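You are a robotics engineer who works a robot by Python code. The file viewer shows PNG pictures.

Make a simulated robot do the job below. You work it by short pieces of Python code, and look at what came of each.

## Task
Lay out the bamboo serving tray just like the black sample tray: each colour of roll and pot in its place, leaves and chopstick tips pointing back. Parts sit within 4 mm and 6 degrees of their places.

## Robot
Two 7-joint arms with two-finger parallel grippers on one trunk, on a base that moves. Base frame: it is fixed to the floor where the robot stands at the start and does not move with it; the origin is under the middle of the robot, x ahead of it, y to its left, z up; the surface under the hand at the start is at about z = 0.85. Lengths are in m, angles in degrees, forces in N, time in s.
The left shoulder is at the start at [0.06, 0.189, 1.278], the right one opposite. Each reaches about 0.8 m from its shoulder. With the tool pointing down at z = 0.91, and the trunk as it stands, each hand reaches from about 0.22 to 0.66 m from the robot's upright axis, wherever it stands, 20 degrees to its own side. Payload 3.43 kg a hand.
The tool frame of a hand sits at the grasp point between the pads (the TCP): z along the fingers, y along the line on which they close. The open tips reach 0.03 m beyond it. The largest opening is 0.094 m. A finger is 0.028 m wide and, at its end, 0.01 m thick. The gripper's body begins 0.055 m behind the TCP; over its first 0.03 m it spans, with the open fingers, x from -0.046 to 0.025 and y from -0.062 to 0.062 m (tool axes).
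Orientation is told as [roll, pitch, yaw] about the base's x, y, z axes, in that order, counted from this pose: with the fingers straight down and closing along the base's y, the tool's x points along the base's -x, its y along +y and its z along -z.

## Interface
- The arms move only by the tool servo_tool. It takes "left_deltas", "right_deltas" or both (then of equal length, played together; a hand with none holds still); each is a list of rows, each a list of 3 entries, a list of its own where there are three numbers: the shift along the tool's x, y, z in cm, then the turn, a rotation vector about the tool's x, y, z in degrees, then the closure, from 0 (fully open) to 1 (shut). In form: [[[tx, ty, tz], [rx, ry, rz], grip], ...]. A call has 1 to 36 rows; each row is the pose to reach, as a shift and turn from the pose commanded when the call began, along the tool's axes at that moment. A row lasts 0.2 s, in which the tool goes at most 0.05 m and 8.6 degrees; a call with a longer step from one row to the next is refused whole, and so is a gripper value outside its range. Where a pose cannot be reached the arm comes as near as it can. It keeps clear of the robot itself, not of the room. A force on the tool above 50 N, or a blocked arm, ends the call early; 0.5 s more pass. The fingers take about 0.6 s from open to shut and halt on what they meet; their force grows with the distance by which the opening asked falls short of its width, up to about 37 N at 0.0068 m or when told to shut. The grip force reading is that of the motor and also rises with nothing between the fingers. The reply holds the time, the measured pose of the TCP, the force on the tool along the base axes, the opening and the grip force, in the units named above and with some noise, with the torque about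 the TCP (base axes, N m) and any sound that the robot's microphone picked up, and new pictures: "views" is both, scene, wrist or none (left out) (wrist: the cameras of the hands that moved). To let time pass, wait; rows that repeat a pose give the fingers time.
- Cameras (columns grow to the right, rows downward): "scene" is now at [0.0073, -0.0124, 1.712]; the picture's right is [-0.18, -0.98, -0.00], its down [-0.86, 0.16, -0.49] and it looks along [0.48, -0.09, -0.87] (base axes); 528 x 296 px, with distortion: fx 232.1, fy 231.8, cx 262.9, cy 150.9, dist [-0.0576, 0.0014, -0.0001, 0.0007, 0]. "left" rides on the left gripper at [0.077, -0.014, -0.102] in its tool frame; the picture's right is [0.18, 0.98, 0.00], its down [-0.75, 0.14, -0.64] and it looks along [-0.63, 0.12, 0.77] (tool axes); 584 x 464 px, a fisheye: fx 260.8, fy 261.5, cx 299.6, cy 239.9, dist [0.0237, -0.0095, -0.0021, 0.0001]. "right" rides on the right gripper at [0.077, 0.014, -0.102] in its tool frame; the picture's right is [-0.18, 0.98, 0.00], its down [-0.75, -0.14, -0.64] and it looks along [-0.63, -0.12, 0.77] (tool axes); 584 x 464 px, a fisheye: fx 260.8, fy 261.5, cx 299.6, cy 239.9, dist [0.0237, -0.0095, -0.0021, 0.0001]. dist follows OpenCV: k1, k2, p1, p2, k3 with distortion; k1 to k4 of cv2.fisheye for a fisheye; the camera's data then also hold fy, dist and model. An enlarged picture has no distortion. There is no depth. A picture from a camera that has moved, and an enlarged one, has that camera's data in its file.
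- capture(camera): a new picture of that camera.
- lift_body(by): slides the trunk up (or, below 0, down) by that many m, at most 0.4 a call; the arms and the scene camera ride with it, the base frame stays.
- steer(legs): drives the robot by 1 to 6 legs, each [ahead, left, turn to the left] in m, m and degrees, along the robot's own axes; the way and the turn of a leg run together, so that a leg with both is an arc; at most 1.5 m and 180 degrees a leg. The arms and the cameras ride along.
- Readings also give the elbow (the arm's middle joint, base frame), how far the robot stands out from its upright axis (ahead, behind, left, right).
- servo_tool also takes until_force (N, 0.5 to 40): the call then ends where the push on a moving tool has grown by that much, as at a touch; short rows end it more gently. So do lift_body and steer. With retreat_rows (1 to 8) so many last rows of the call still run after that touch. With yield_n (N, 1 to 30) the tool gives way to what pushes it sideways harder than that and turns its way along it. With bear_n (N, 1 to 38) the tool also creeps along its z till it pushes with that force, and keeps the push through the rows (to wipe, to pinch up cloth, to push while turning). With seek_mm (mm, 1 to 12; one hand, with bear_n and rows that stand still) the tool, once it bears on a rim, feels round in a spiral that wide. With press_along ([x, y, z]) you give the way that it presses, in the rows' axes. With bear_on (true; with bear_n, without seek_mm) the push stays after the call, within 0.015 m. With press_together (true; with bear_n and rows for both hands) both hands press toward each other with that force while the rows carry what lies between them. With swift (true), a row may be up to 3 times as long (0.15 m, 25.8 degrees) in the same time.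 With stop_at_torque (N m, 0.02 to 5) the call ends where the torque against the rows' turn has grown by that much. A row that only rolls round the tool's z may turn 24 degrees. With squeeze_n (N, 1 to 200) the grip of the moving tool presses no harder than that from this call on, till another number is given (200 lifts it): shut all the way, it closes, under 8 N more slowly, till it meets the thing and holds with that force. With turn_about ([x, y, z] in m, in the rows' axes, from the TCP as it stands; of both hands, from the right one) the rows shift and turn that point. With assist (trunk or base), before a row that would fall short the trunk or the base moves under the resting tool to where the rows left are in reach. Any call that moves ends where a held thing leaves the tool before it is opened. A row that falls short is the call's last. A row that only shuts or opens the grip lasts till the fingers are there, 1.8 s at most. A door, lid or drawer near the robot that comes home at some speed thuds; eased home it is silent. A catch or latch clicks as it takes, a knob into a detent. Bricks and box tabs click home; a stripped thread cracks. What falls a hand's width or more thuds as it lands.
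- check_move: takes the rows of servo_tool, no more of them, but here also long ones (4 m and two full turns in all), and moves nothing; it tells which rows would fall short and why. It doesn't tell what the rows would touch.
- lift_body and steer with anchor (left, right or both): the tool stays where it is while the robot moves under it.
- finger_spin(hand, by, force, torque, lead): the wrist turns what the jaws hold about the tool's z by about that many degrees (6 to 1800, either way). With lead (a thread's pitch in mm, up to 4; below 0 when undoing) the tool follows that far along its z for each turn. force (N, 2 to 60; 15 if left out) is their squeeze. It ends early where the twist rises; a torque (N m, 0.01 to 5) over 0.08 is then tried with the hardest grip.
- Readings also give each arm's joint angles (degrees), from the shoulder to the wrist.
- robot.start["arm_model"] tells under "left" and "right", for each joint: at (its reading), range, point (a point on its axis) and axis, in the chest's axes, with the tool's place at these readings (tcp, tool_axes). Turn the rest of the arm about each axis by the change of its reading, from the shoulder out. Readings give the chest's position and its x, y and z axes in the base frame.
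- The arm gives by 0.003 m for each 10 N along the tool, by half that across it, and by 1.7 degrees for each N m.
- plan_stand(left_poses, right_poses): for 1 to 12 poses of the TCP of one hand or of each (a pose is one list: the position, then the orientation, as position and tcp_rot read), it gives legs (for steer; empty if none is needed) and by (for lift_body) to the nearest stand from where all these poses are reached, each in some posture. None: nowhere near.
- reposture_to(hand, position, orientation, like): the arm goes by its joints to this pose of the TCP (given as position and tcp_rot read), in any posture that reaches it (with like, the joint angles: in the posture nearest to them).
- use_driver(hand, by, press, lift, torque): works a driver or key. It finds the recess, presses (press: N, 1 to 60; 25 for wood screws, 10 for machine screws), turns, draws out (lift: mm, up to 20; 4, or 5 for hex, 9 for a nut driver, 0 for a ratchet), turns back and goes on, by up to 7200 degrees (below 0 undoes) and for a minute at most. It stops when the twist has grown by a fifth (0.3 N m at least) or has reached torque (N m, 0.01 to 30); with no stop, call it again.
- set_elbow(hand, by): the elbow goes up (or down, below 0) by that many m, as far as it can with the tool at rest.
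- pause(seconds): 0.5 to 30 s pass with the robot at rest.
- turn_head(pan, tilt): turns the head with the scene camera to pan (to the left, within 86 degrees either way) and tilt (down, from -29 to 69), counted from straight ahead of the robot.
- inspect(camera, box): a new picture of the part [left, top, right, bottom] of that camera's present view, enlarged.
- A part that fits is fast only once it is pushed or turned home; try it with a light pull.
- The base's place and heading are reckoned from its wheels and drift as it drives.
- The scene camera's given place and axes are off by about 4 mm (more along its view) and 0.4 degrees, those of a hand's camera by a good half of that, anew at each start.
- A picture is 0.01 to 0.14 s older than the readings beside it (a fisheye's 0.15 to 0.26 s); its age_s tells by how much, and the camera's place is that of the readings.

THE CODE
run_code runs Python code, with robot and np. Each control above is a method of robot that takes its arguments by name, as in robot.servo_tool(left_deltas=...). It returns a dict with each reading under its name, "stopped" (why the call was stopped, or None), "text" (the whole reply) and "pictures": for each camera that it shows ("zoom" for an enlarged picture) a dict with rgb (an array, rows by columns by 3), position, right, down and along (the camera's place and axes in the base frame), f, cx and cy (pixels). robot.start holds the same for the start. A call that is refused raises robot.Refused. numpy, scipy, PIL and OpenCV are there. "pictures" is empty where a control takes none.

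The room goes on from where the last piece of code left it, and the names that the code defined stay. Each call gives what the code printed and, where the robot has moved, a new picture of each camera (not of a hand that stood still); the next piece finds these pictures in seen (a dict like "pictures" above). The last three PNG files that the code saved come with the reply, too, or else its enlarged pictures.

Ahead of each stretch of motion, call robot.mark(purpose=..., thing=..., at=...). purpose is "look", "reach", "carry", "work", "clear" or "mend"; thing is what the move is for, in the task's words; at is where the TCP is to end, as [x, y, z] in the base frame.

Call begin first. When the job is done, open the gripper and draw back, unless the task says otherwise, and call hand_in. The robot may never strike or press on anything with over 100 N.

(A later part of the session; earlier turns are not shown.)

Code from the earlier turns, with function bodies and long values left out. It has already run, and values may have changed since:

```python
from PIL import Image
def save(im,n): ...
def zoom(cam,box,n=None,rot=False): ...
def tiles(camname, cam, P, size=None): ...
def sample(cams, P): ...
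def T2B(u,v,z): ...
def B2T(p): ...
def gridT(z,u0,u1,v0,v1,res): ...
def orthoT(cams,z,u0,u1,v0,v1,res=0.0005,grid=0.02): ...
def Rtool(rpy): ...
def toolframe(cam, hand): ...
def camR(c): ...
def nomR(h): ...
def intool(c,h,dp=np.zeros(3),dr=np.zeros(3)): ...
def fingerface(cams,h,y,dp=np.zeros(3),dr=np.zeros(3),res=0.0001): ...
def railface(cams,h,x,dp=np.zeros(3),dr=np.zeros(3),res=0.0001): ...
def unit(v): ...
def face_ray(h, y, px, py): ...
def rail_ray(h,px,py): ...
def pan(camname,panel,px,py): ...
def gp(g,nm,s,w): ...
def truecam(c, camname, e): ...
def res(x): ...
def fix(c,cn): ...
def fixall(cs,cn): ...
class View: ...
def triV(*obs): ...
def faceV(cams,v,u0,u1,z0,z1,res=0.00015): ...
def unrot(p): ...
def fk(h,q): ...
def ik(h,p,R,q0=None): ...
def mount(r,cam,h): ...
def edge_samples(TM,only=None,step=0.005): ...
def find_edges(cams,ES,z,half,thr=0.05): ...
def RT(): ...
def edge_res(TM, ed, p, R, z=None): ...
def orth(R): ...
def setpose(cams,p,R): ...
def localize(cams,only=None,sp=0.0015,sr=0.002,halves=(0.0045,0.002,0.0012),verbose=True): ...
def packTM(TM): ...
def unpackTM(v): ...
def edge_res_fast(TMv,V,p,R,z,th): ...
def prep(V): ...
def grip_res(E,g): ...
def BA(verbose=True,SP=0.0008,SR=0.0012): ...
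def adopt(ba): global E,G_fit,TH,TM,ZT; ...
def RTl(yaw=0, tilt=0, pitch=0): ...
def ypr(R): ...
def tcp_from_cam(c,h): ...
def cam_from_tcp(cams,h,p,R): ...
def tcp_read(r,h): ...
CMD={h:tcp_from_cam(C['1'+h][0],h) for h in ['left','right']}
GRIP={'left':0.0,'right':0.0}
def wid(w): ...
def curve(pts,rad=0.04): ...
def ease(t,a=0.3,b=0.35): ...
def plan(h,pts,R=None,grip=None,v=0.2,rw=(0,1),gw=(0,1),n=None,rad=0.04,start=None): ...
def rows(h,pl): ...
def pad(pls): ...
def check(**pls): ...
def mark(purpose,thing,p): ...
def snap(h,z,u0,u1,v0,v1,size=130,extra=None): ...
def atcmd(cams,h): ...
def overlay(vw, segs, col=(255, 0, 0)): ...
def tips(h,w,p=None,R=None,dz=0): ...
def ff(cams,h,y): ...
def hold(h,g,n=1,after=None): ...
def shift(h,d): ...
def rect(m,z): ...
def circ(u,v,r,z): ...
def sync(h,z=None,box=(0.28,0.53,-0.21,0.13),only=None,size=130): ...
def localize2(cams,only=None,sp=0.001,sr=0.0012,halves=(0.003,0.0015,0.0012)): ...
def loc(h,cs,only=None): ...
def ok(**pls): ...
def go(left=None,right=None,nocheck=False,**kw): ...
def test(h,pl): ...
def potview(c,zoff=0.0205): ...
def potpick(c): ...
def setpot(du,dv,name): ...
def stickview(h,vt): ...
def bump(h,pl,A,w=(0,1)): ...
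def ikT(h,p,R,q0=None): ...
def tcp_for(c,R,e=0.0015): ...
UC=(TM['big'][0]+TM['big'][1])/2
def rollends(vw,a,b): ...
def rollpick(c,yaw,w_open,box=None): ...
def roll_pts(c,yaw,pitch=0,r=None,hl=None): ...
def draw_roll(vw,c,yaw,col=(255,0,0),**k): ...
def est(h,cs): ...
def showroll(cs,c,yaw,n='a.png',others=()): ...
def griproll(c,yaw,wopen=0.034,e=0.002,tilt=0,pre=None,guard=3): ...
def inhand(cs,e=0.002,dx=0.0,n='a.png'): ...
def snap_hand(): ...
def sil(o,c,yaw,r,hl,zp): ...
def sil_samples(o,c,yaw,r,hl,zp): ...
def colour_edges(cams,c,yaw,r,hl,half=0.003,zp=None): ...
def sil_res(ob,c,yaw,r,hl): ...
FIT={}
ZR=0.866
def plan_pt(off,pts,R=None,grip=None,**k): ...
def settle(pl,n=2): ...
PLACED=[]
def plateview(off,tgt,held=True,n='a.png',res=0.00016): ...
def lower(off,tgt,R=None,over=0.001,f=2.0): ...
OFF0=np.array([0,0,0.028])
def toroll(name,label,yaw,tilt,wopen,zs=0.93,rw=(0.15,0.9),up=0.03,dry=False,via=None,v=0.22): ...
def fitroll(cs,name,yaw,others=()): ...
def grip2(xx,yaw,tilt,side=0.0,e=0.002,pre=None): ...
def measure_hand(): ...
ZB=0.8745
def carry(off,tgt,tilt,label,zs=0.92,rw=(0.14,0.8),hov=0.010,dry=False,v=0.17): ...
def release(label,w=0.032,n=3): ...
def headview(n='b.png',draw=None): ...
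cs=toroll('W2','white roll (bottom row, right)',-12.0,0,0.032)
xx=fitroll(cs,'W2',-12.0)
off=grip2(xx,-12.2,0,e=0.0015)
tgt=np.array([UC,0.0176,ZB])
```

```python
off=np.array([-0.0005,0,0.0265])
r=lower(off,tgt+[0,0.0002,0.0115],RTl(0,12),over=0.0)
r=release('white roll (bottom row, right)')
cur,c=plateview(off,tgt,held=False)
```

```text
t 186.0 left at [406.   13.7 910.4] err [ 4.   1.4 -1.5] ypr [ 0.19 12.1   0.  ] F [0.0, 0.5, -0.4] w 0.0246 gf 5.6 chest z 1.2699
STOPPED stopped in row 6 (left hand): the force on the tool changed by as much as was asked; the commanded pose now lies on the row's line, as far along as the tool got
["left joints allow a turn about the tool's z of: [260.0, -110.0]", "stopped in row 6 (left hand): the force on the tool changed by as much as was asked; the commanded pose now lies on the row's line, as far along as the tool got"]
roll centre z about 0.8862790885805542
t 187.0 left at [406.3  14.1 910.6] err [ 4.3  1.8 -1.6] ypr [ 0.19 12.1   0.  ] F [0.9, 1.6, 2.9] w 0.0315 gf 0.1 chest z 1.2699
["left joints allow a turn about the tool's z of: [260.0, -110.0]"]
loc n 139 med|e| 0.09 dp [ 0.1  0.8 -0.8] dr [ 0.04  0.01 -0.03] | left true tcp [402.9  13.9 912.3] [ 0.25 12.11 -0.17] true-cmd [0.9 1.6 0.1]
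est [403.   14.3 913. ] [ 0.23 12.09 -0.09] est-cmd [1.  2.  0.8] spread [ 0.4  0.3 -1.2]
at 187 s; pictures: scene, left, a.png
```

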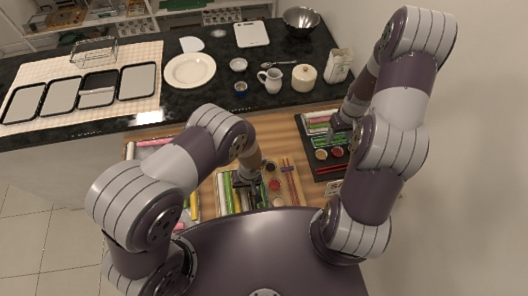

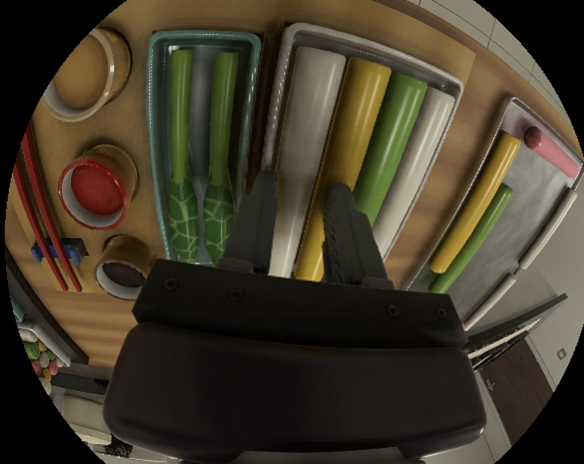

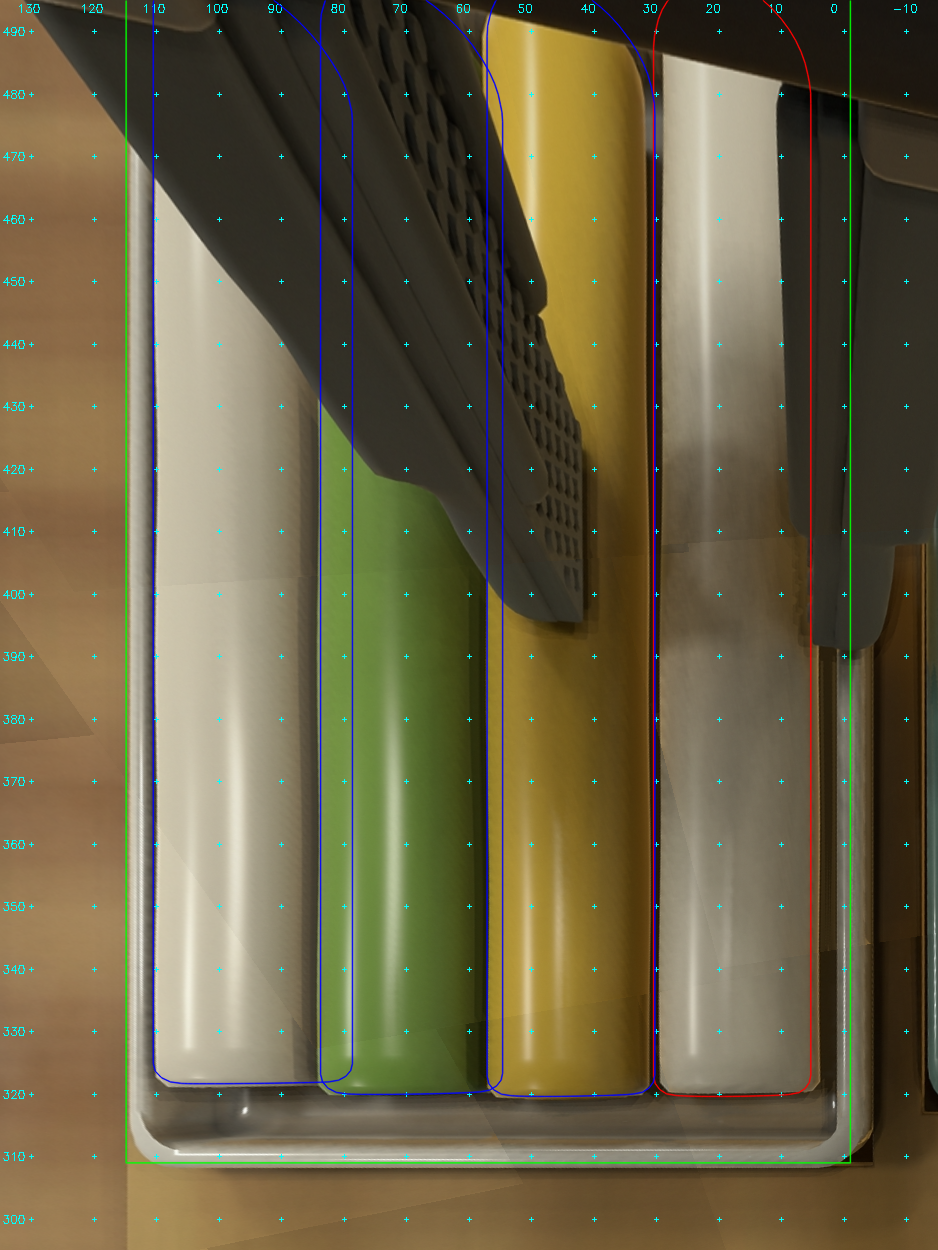

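```python
PLACED.append(np.array([UC+0.0004,0.0163,ZB]))
p,R=CMD['left']
mark('mend','white roll plate, centred in its recess',p+[0,0.0015,0])
pl=[(p+[0,0,-0.0012],R,GRIP['left'])]+[(p+[0,d,-0.0012],R,GRIP['left']) for d in (0.0008,0.0016,0.0024,0.0024,0.0024)]
r=go(left=pl); print(r.get('left_mean force'))
cur,c=plateview(off,tgt,held=False)
```

```text
t 188.3 left at [406.3  13.9 910.5] err [ 3.3 -2.4 -0.6] ypr [ 0.21 11.8  -0.1 ] F [-0.1, -0.6, 4.7] w 0.0316 gf 0.1 chest z 1.2699
["left joints allow a turn about the tool's z of: [270.0, -110.0]"]
[0.34, -1.11, 4.48]
loc n 147 med|e| 0.13 dp [-0.4  0.9 -0.3] dr [ 0.01 -0.   -0.04] | left true tcp [403.   13.8 912.1] [ 0.24 11.88 -0.08] true-cmd [ 0.1 -2.5  1. ]
est [403.2  14.2 912.6] [ 0.25 11.84 -0.09] est-cmd [ 0.3 -2.1  1.5] spread [-0.2  0.3 -0.6]
at 188 s; pictures: scene, a.png
```

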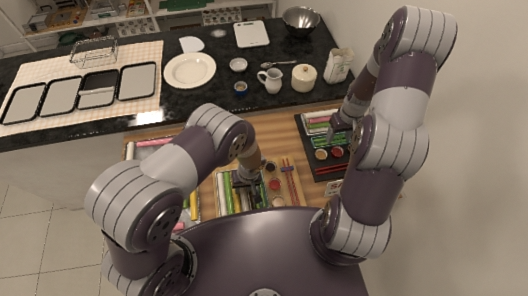

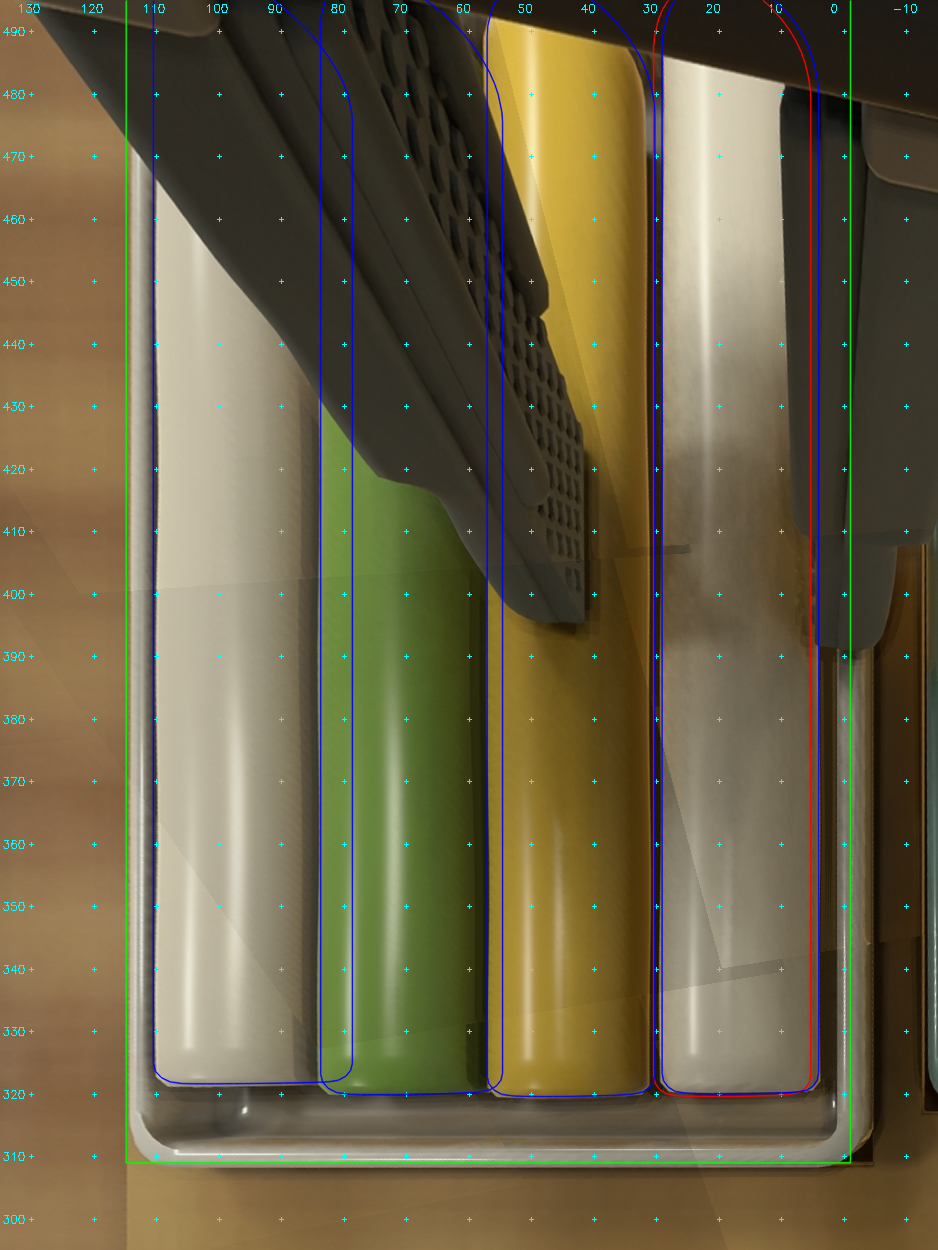

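```python
p,R=CMD['left']
pl=[(p+[0,d,-0.0008],R,GRIP['left']) for d in (0.0012,0.0024,0.0036,0.0036,0.0036)]
r=go(left=pl); print(r.get('left_mean force'))
cur,c=plateview(off,tgt,held=False)
```

```text
t 189.4 left at [405.4  17.1 911.6] err [ 2.4 -0.3  0.3] ypr [ 0.19 11.6  -0.  ] F [-2.4, -5.3, 7.1] w 0.0321 gf 1.5 chest z 1.2675
["left joints allow a turn about the tool's z of: [270.0, -110.0]"]
[-2.44, -5.06, 6.47]
loc n 147 med|e| 0.12 dp [-1.3  1.2  0.3] dr [-0.05 -0.02  0.05] | left true tcp [403.3  15.7 912.2] [ 0.19 11.6  -0.11] true-cmd [ 0.3 -1.7  0.9]
est [403.5  16.6 912.9] [ 0.16 11.63 -0.04] est-cmd [ 0.5 -0.8  1.6] spread [-2.3  1.9  1. ]
at 189 s; pictures: scene, a.png
```

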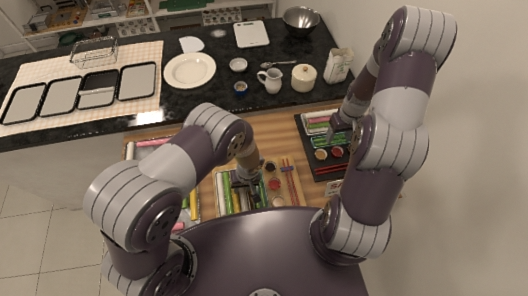

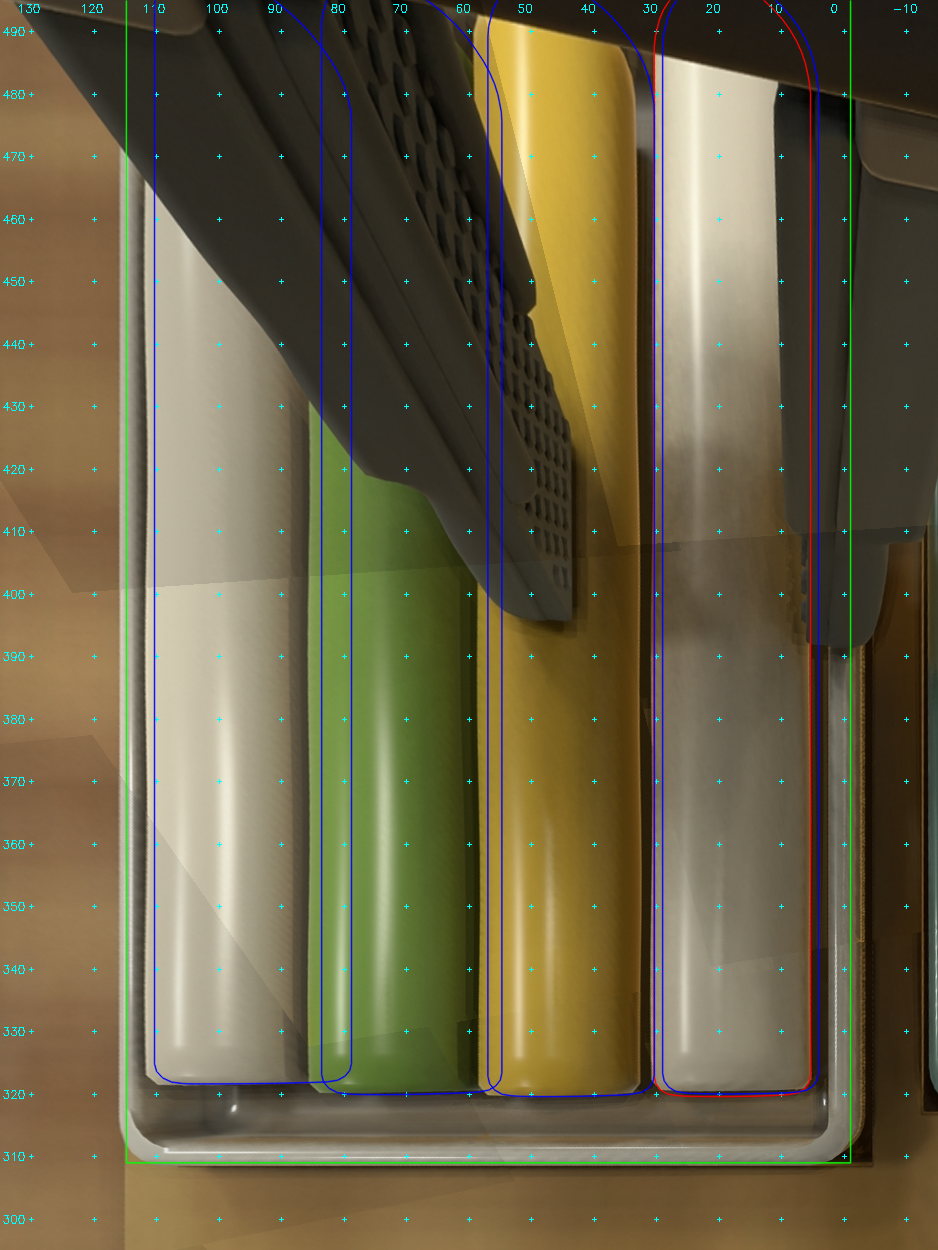

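```python
for q,vv in zip(PLACED,(0.0951,0.0702,0.0449,0.0179)): q[1]=vv
R=RTl(0.2,12); CMD['left']=(np.array([0.4028,0.0193,0.9102]),R)
mark('clear','white roll plate',(0.4028,0.015,0.93))
first=[(np.array([0.4028,0.0158,0.9125]),R,GRIP['left']),(np.array([0.4028,0.0150,0.9165]),R,GRIP['left'])]
_plan_pt=plan_pt
def toroll(name,label,yaw,tilt,wopen,zs=0.93,rw=(0.15,0.9),up=0.03,dry=False,via=None,v=0.22,first=None,zin=0.916):
    x_=FIT[name]; c=np.array([x_[3],x_[4],ZR]); R=RTl(yaw,tilt); p,Ra=first[-1][:2] if first else CMD['left']; c0=p+Ra@OFF0
    hov=c-R[:,2]*0.028
    a=c0-Ra[:,2]*up; pts=[a,np.r_[a[:2]+0.25*(hov[:2]-a[:2]),max(zs,a[2])]]+(via or [])+[np.r_[(c-R[:,2]*0.05)[:2],zin],hov]
    pl=plan('left',pts,R,GRIP['left'],start=(c0,Ra,GRIP['left']),v=v,rad=0.025,rw=rw)
    pl=(first or [])+settle([(a_-b_@OFF0,b_,g) for a_,b_,g in pl])
    k=max(3,len(pl)//3)
    if abs(wid(wopen)-GRIP['left'])*0.094>0.005: pl=[(a_,b_,g if i<k else wid(wopen)) for i,(a_,b_,g) in enumerate(pl)]
    if dry: print(len(pl),ok(left=pl)); return pl
    mark('reach',label,tcp_for(c,R,0.002))
    r=go(left=pl); print(r['left_joint angles'])
    d=np.array([np.cos(np.radians(yaw)),np.sin(np.radians(yaw))]); n=np.array([-d[1],d[0]]); ex=np.abs(d)*0.105+np.abs(n)*0.055
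    cs=snap('left',ZR,c[0]-ex[0],c[0]+ex[0],c[1]-ex[1],c[1]+ex[1]); CMD['left']=est('left',cs)
    return cs
cs=toroll('P1','pink roll (second layer, left)',89.8,13,0.032,first=first,via=[np.array([0.385,0.22,0.93])])
xx=fitroll(cs,'P1',89.8)
hv=headview()
```

```text
t 194.7 left at [331.7 323.4 918.3] err [ 2.2  0.9 -2.3] ypr [90.01 12.9  -0.1 ] F [-0.2, 0.3, -0.6] w 0.0317 gf 0.0 chest z 1.2693
["left joints allow a turn about the tool's z of: [360.0, -90.0]"]
[31.2, 13.8, 76.8, 85.7, -24.4, 16.0, 83.3]
est [328.8 323.5 920.2] [89.95 12.88 -0.11] est-cmd [-0.7  0.9 -0.4] spread [-0.4  0.6 -0.2]
roll [316.5 324.6] yaw 91.11 z 866.9 vs earlier [-0.4  2. ] med 0.21
loc n 252 med|e| mm 0.10 dpT [-2.8  3.2 -0.3] drT [-0.19 -0.05 -0.03]
at 195 s; pictures: scene, left, a.png, b.png
```

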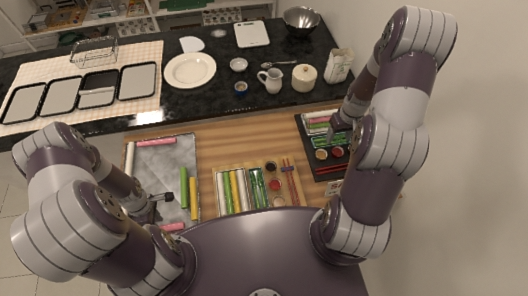

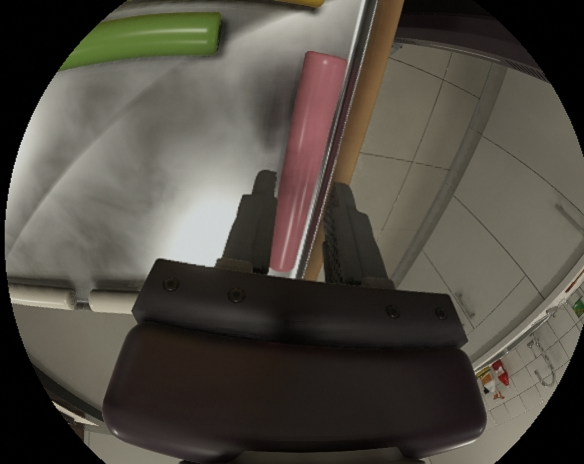

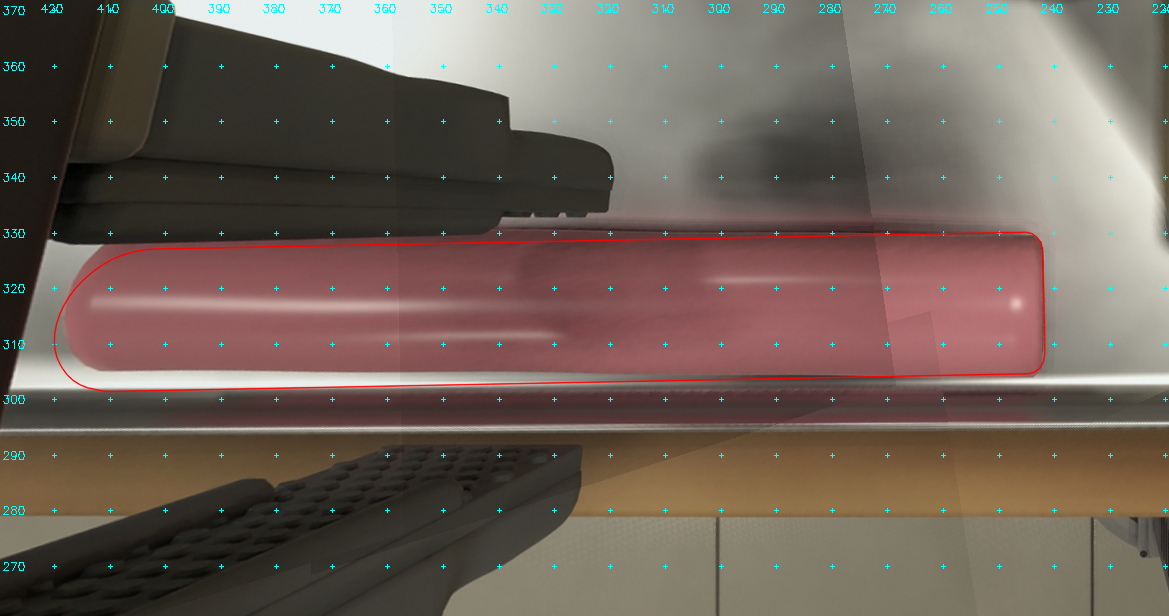

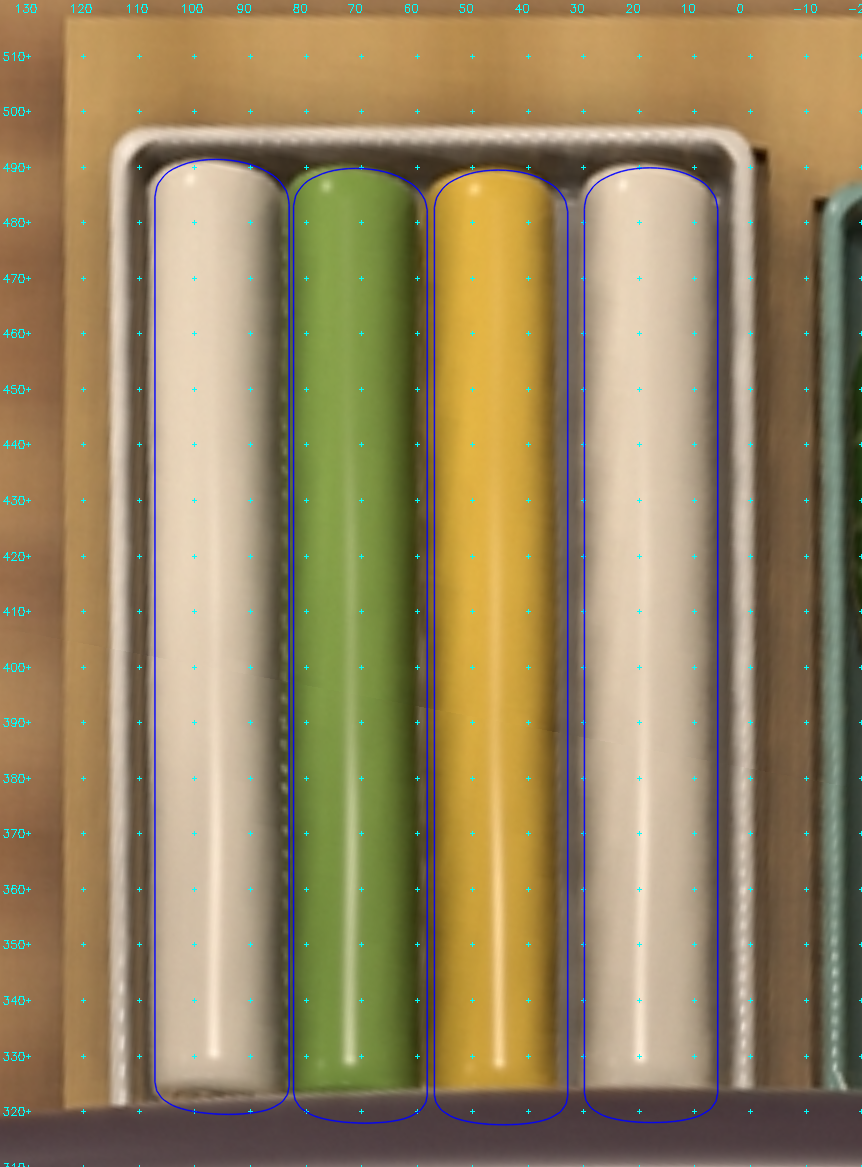

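```python
for q,vv in zip(PLACED,(0.0958,0.0712,0.0462,0.0186)): q[1]=vv
off=grip2([0.3173,0.3243],89.7,13,e=0.002)
save(np.array(Image.open('a.png')),'b.png')
```

```text
t 196.5 left at [326.8 324.4 891.7] err [ 3.2  0.1 -1.6] ypr [89.89 13.   -0.  ] F [-0.1, 0.3, -0.1] w 0.0317 gf 0.1 chest z 1.2693
["left joints allow a turn about the tool's z of: [360.0, -90.0]"]
t 197.4 left at [326.6 324.6 891.8] err [ 3.   0.3 -1.5] ypr [89.89 13.1   0.  ] F [0.3, -0.7, 0.3] w 0.0254 gf 8.3 chest z 1.2693
["left joints allow a turn about the tool's z of: [360.0, -90.0]"]
[0.04, -0.33, -0.06]
est [323.2 325.4 894.3] [89.86 13.09  0.03] est-cmd [-0.4  1.1  1. ] spread [ 0.5 -0.8 -1.4]
e by readings 1.0 in hand: dx -0.8 dy -0.0 yaw 0.06 e 1.6
at 197 s; pictures: scene, left, a.png, b.png
```

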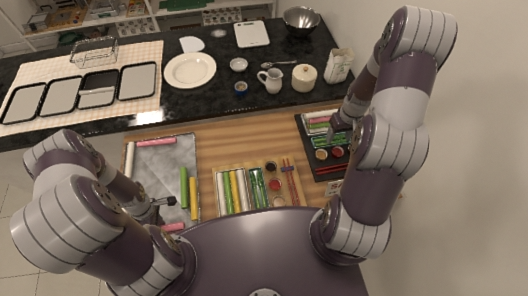

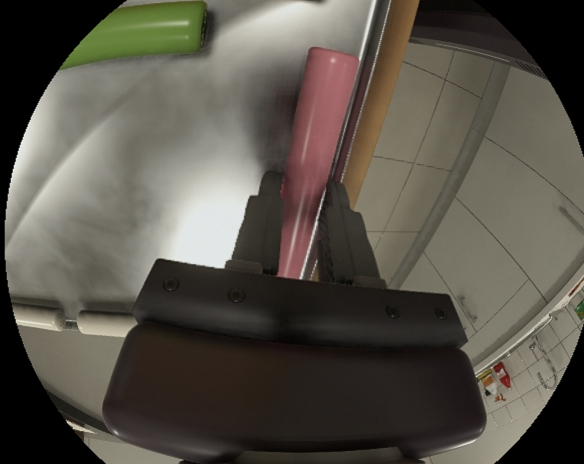

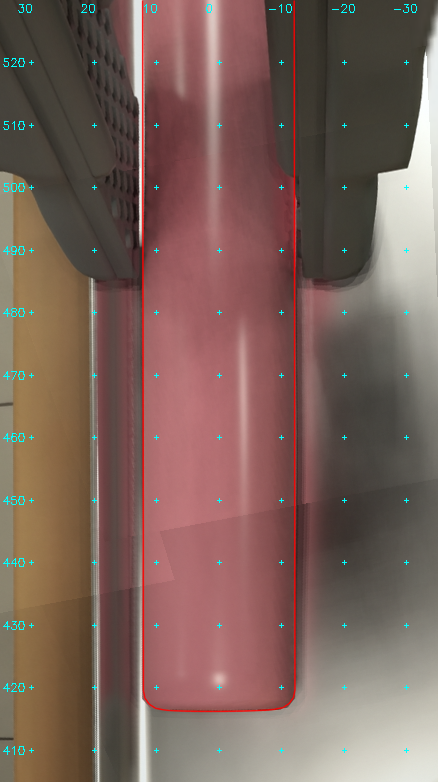

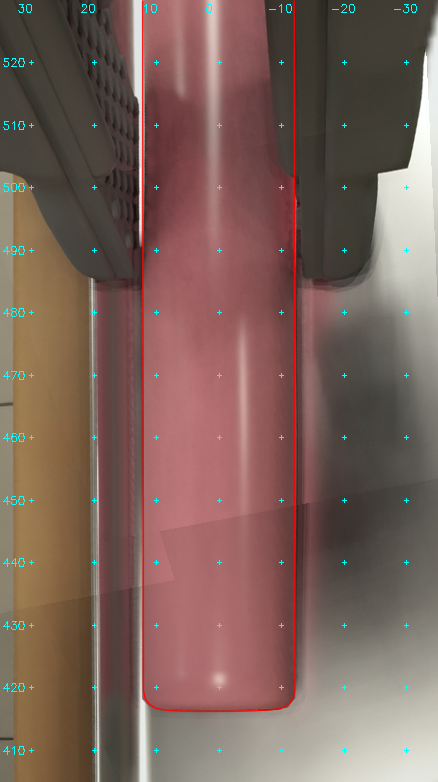

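```python
off=np.array([0.0008,0,0.0287])
def groove(a,b,d=0.0243): 
    m=(a+b)/2; l=np.linalg.norm((a-b)[1:]); h=np.sqrt(d*d-l*l/4); t=unit((a-b)[1:]); return np.array([UC,m[1]-t[1]*h,m[2]+t[0]*h])
tgt=groove(PLACED[0],PLACED[1]); print(tgt)
r=carry(off,tgt,10,'pink roll (second layer, left)',hov=0.012,zs=0.928)
cur,c=plateview(off,tgt)
```

```text
[0.4025 0.0835 0.8955]
t 203.1 left at [406.6  77.9 935.8] err [ 3.3 -0.6  0.1] ypr [ 0.15 10.1   0.2 ] F [-1.1, -0.7, -0.4] w 0.0254 gf 8.4 chest z 1.2687
["left joints allow a turn about the tool's z of: [310.0, -120.0]"]
[-31.6, 18.1, 66.9, 85.9, -30.1, 16.9, 61.8]
loc n 248 med|e| 0.11 dp [ 0.6  0.9 -1.3] dr [ 0.02 -0.04  0.04] | left true tcp [403.4  77.8 936.1] [ 0.24 10.1   0.27] true-cmd [ 0.1 -0.7  0.4]
est [403.1  78.1 937.7] [ 0.17 10.09  0.26] est-cmd [-0.1 -0.4  2. ] spread [ 0.8  0.3 -0.2]
held centre [402.5  82.9 907.8] to go [  0.    0.6 -12.4]
at 203 s; pictures: scene, left, a.png
```

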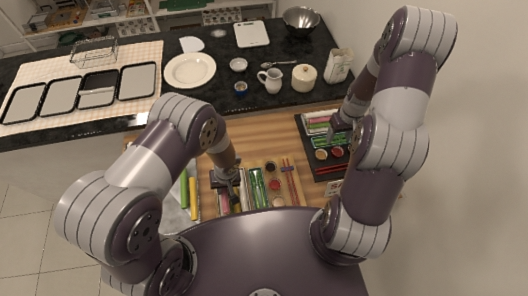

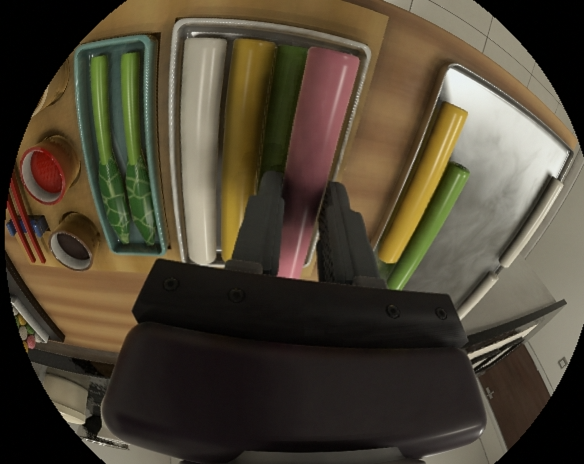

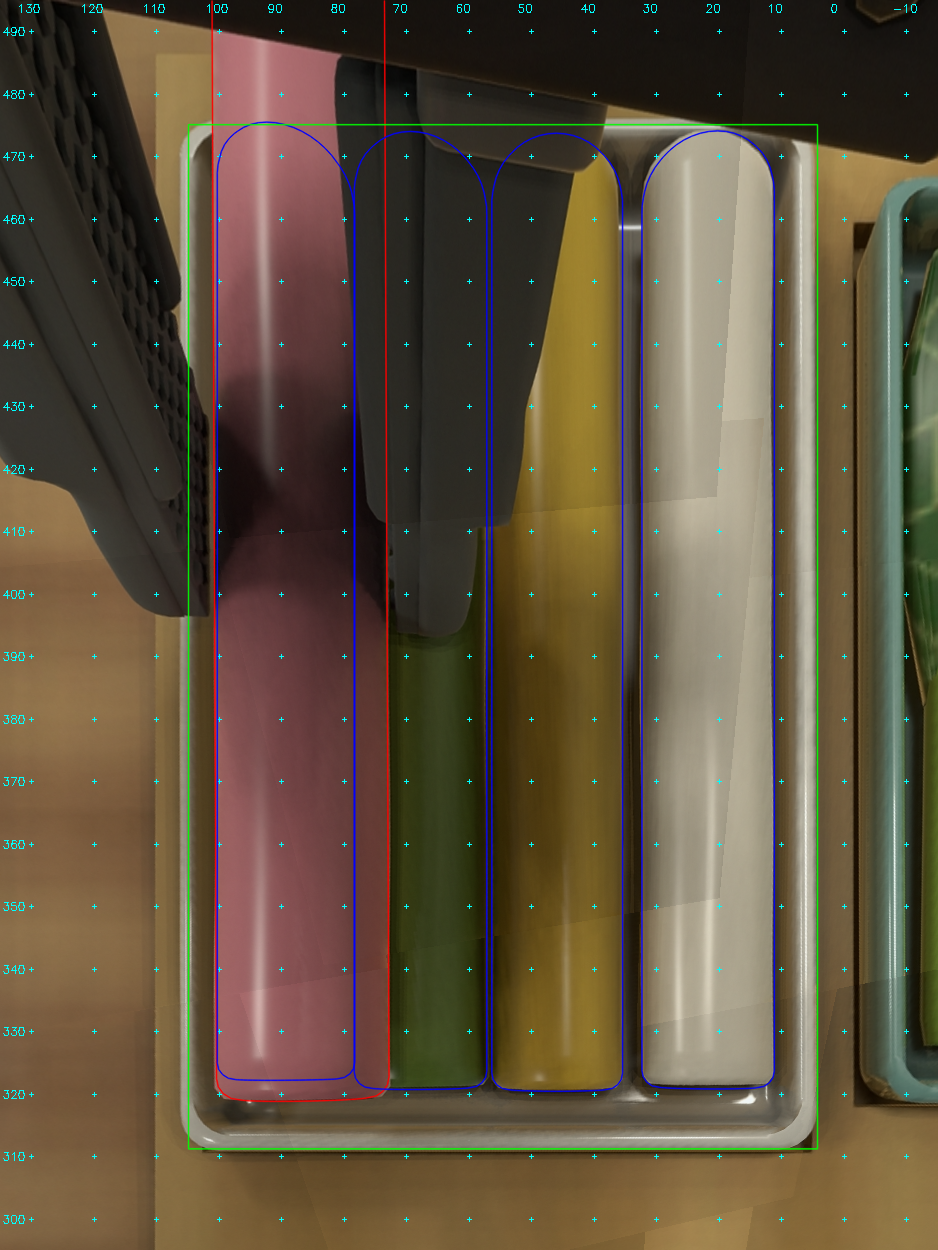

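```python
t2=np.array([UC,0.0822,tgt[2]])
r=lower(off,t2,RTl(0.1,10),over=0.0012)
r=release('pink roll (second layer, left)',w=0.033)
cur,c=plateview(off,tgt,held=False)
```

```text
t 205.4 left at [406.6  77.9 922.3] err [ 3.3  0.7 -0.2] ypr [-0.28 10.1  -0.2 ] F [-0.2, -0.4, -0.3] w 0.0254 gf 8.0 chest z 1.2686
STOPPED stopped in row 8 (left hand): the force on the tool changed by as much as was asked; the commanded pose now lies on the row's line, as far along as the tool got
["left joints allow a turn about the tool's z of: [320.0, -120.0]", "stopped in row 8 (left hand): the force on the tool changed by as much as was asked; the commanded pose now lies on the row's line, as far along as the tool got"]
roll centre z about 0.8958360174885497
t 206.4 left at [405.1  77.6 922.7] err [ 1.8  0.4 -1.4] ypr [-0.3 10.1 -0.1] F [0.6, 0.6, -0.3] w 0.0329 gf 0.0 chest z 1.2687
["left joints allow a turn about the tool's z of: [320.0, -120.0]"]
loc n 211 med|e| 0.10 dp [-0.   1.  -1.4] dr [ 0.01 -0.03 -0.02] | left true tcp [403.3  77.2 923.2] [-0.18 10.13 -0.16] true-cmd [-0.  -0.  -0.9]
est [402.7  77.7 924.8] [-0.23 10.11 -0.12] est-cmd [-0.6  0.5  0.7] spread [-1.2  0.7 -0.6]
at 206 s; pictures: scene, left, a.png
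```

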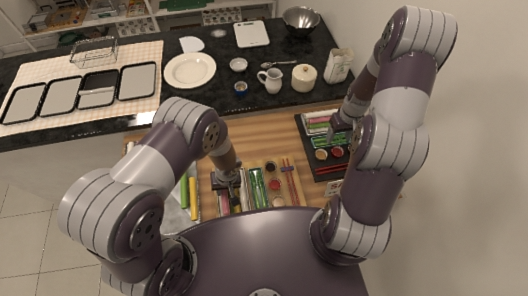

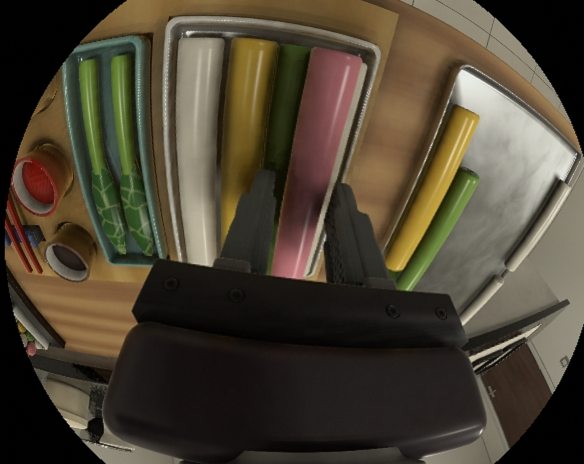

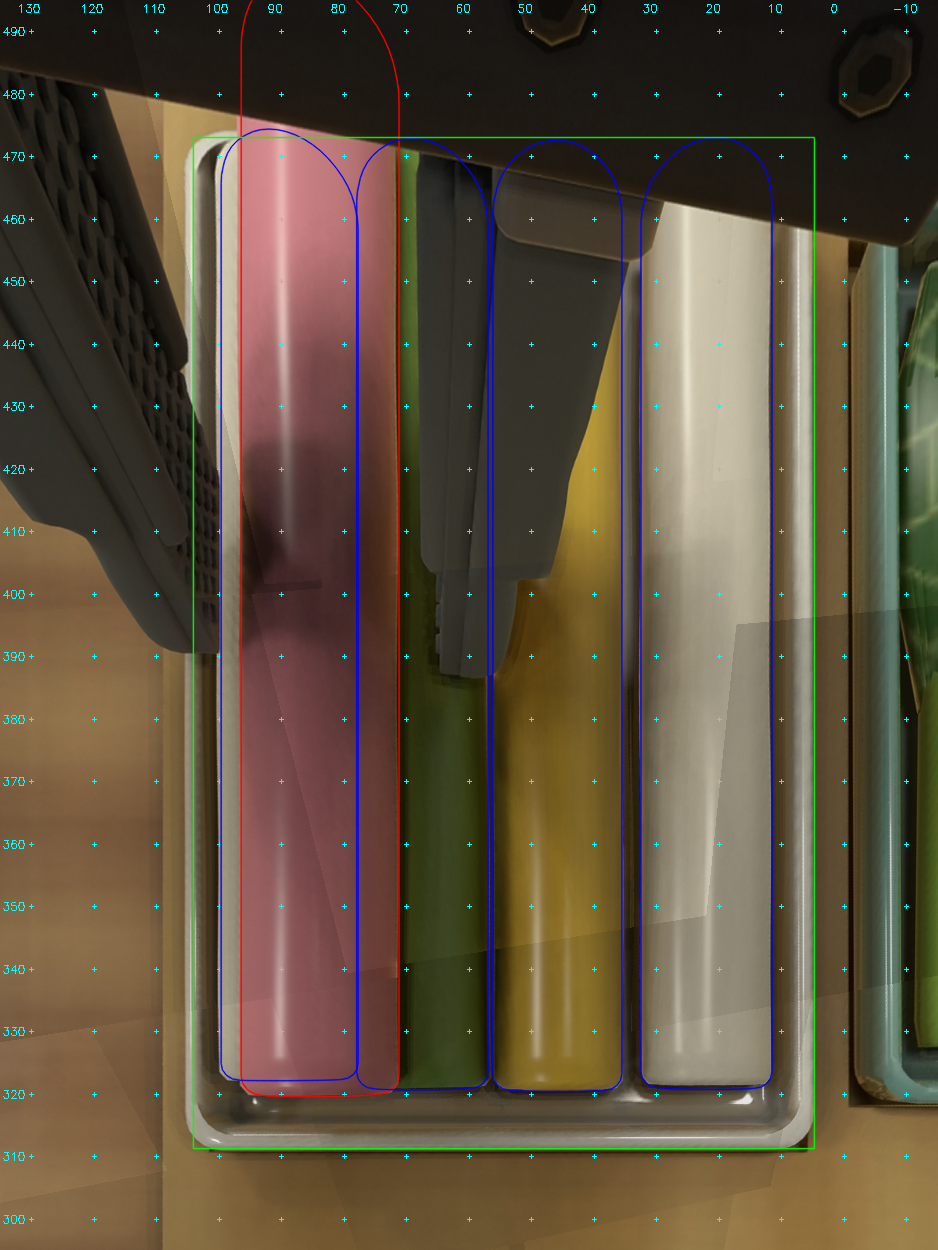

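```python
PLACED[0][1]=0.0963; PLACED.append(np.array([UC+0.0003,0.084,0.8953]))
cs=toroll('W4','white roll (second layer, middle)',-0.8,8,0.033,zs=0.935,up=0.025)
xx=fitroll(cs,'W4',-0.8)
hv=headview()
```

```text
t 210.3 left at [428.3 451.3 919.4] err [ 2.8  0.8 -2.1] ypr [-0.8  7.6 -0.1] F [-0.5, -0.2, -0.4] w 0.0329 gf 0.1 chest z 1.2683
["left joints allow a turn about the tool's z of: [240.0, -200.0]"]
[41.3, 41.9, 36.8, 91.5, -51.4, 7.2, 9.3]
est [424.7 451.5 921.4] [-0.77  7.61 -0.14] est-cmd [-0.9  1.1 -0.1] spread [ 1.1  0.2 -0.3]
roll [425.8 459.6] yaw -1.28 z 866.9 vs earlier [0.2 1.4] med 0.1
loc n 252 med|e| mm 0.11 dpT [-2.7  3.3 -0.3] drT [-0.19 -0.05 -0.04]
at 210 s; pictures: scene, left, a.png, b.png
```

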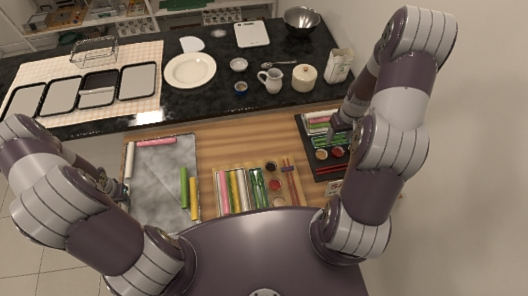

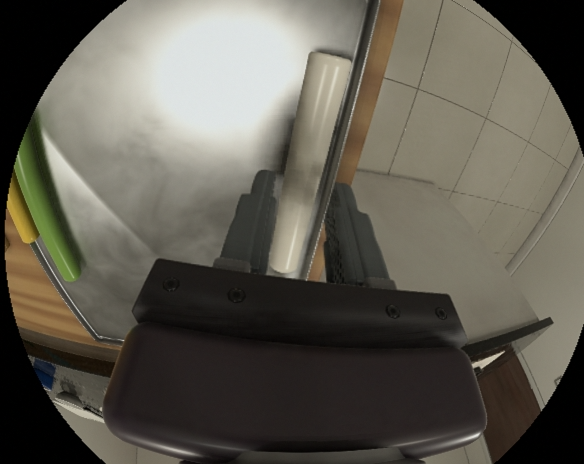

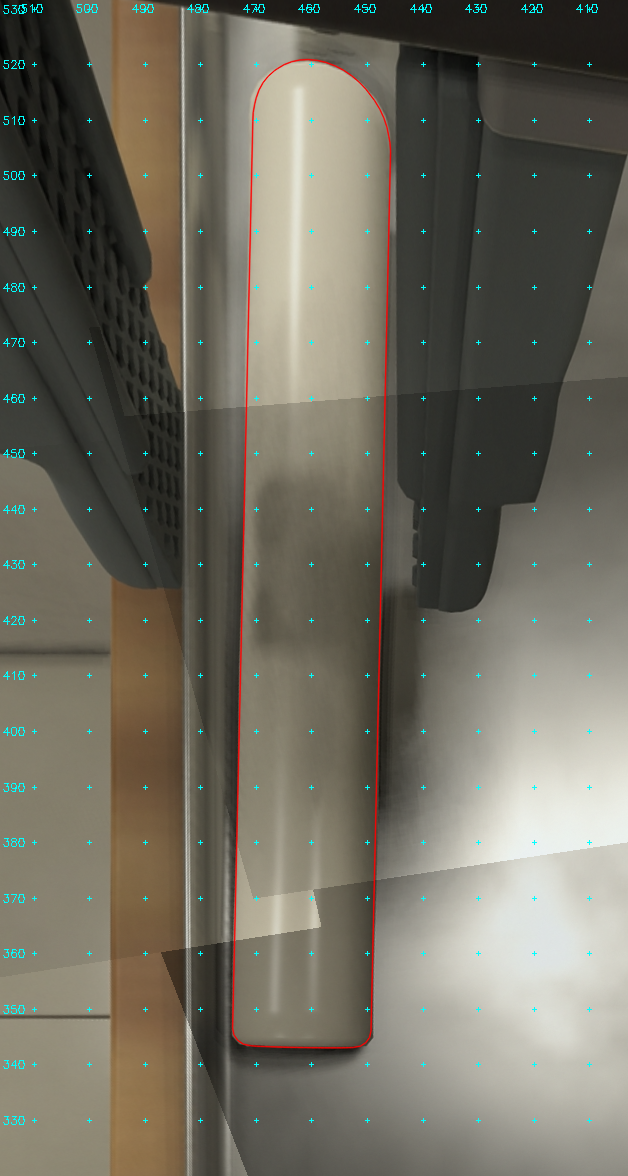

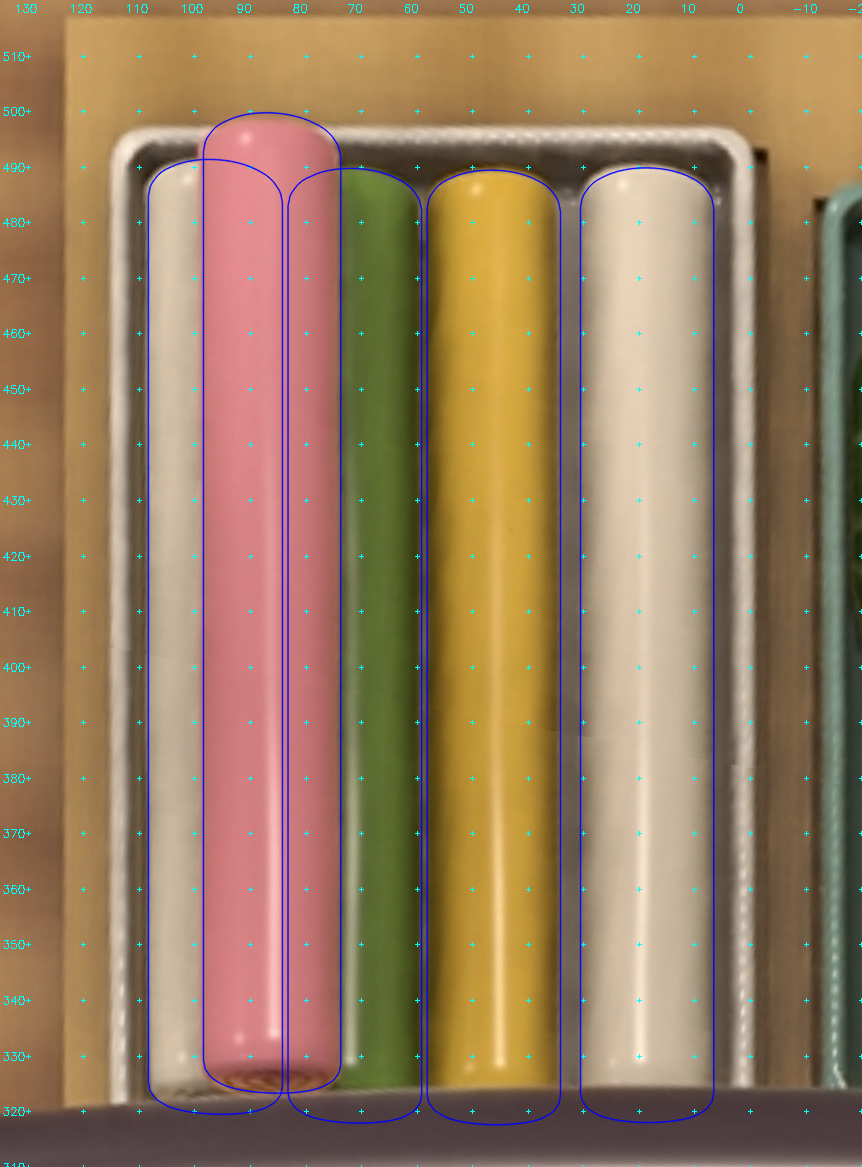

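```python
import inspect as _i
from PIL import Image
a=robot.capture(camera='left')['pictures']['left']['rgb']; b=robot.capture(camera='scene')['pictures']['scene']['rgb']
Image.fromarray(a).resize((1168,928),Image.BICUBIC).save('a.png'); Image.fromarray(b).resize((1584,888),Image.BICUBIC).save('b.png')
```

```text
at 210 s; pictures: a.png, b.png
```

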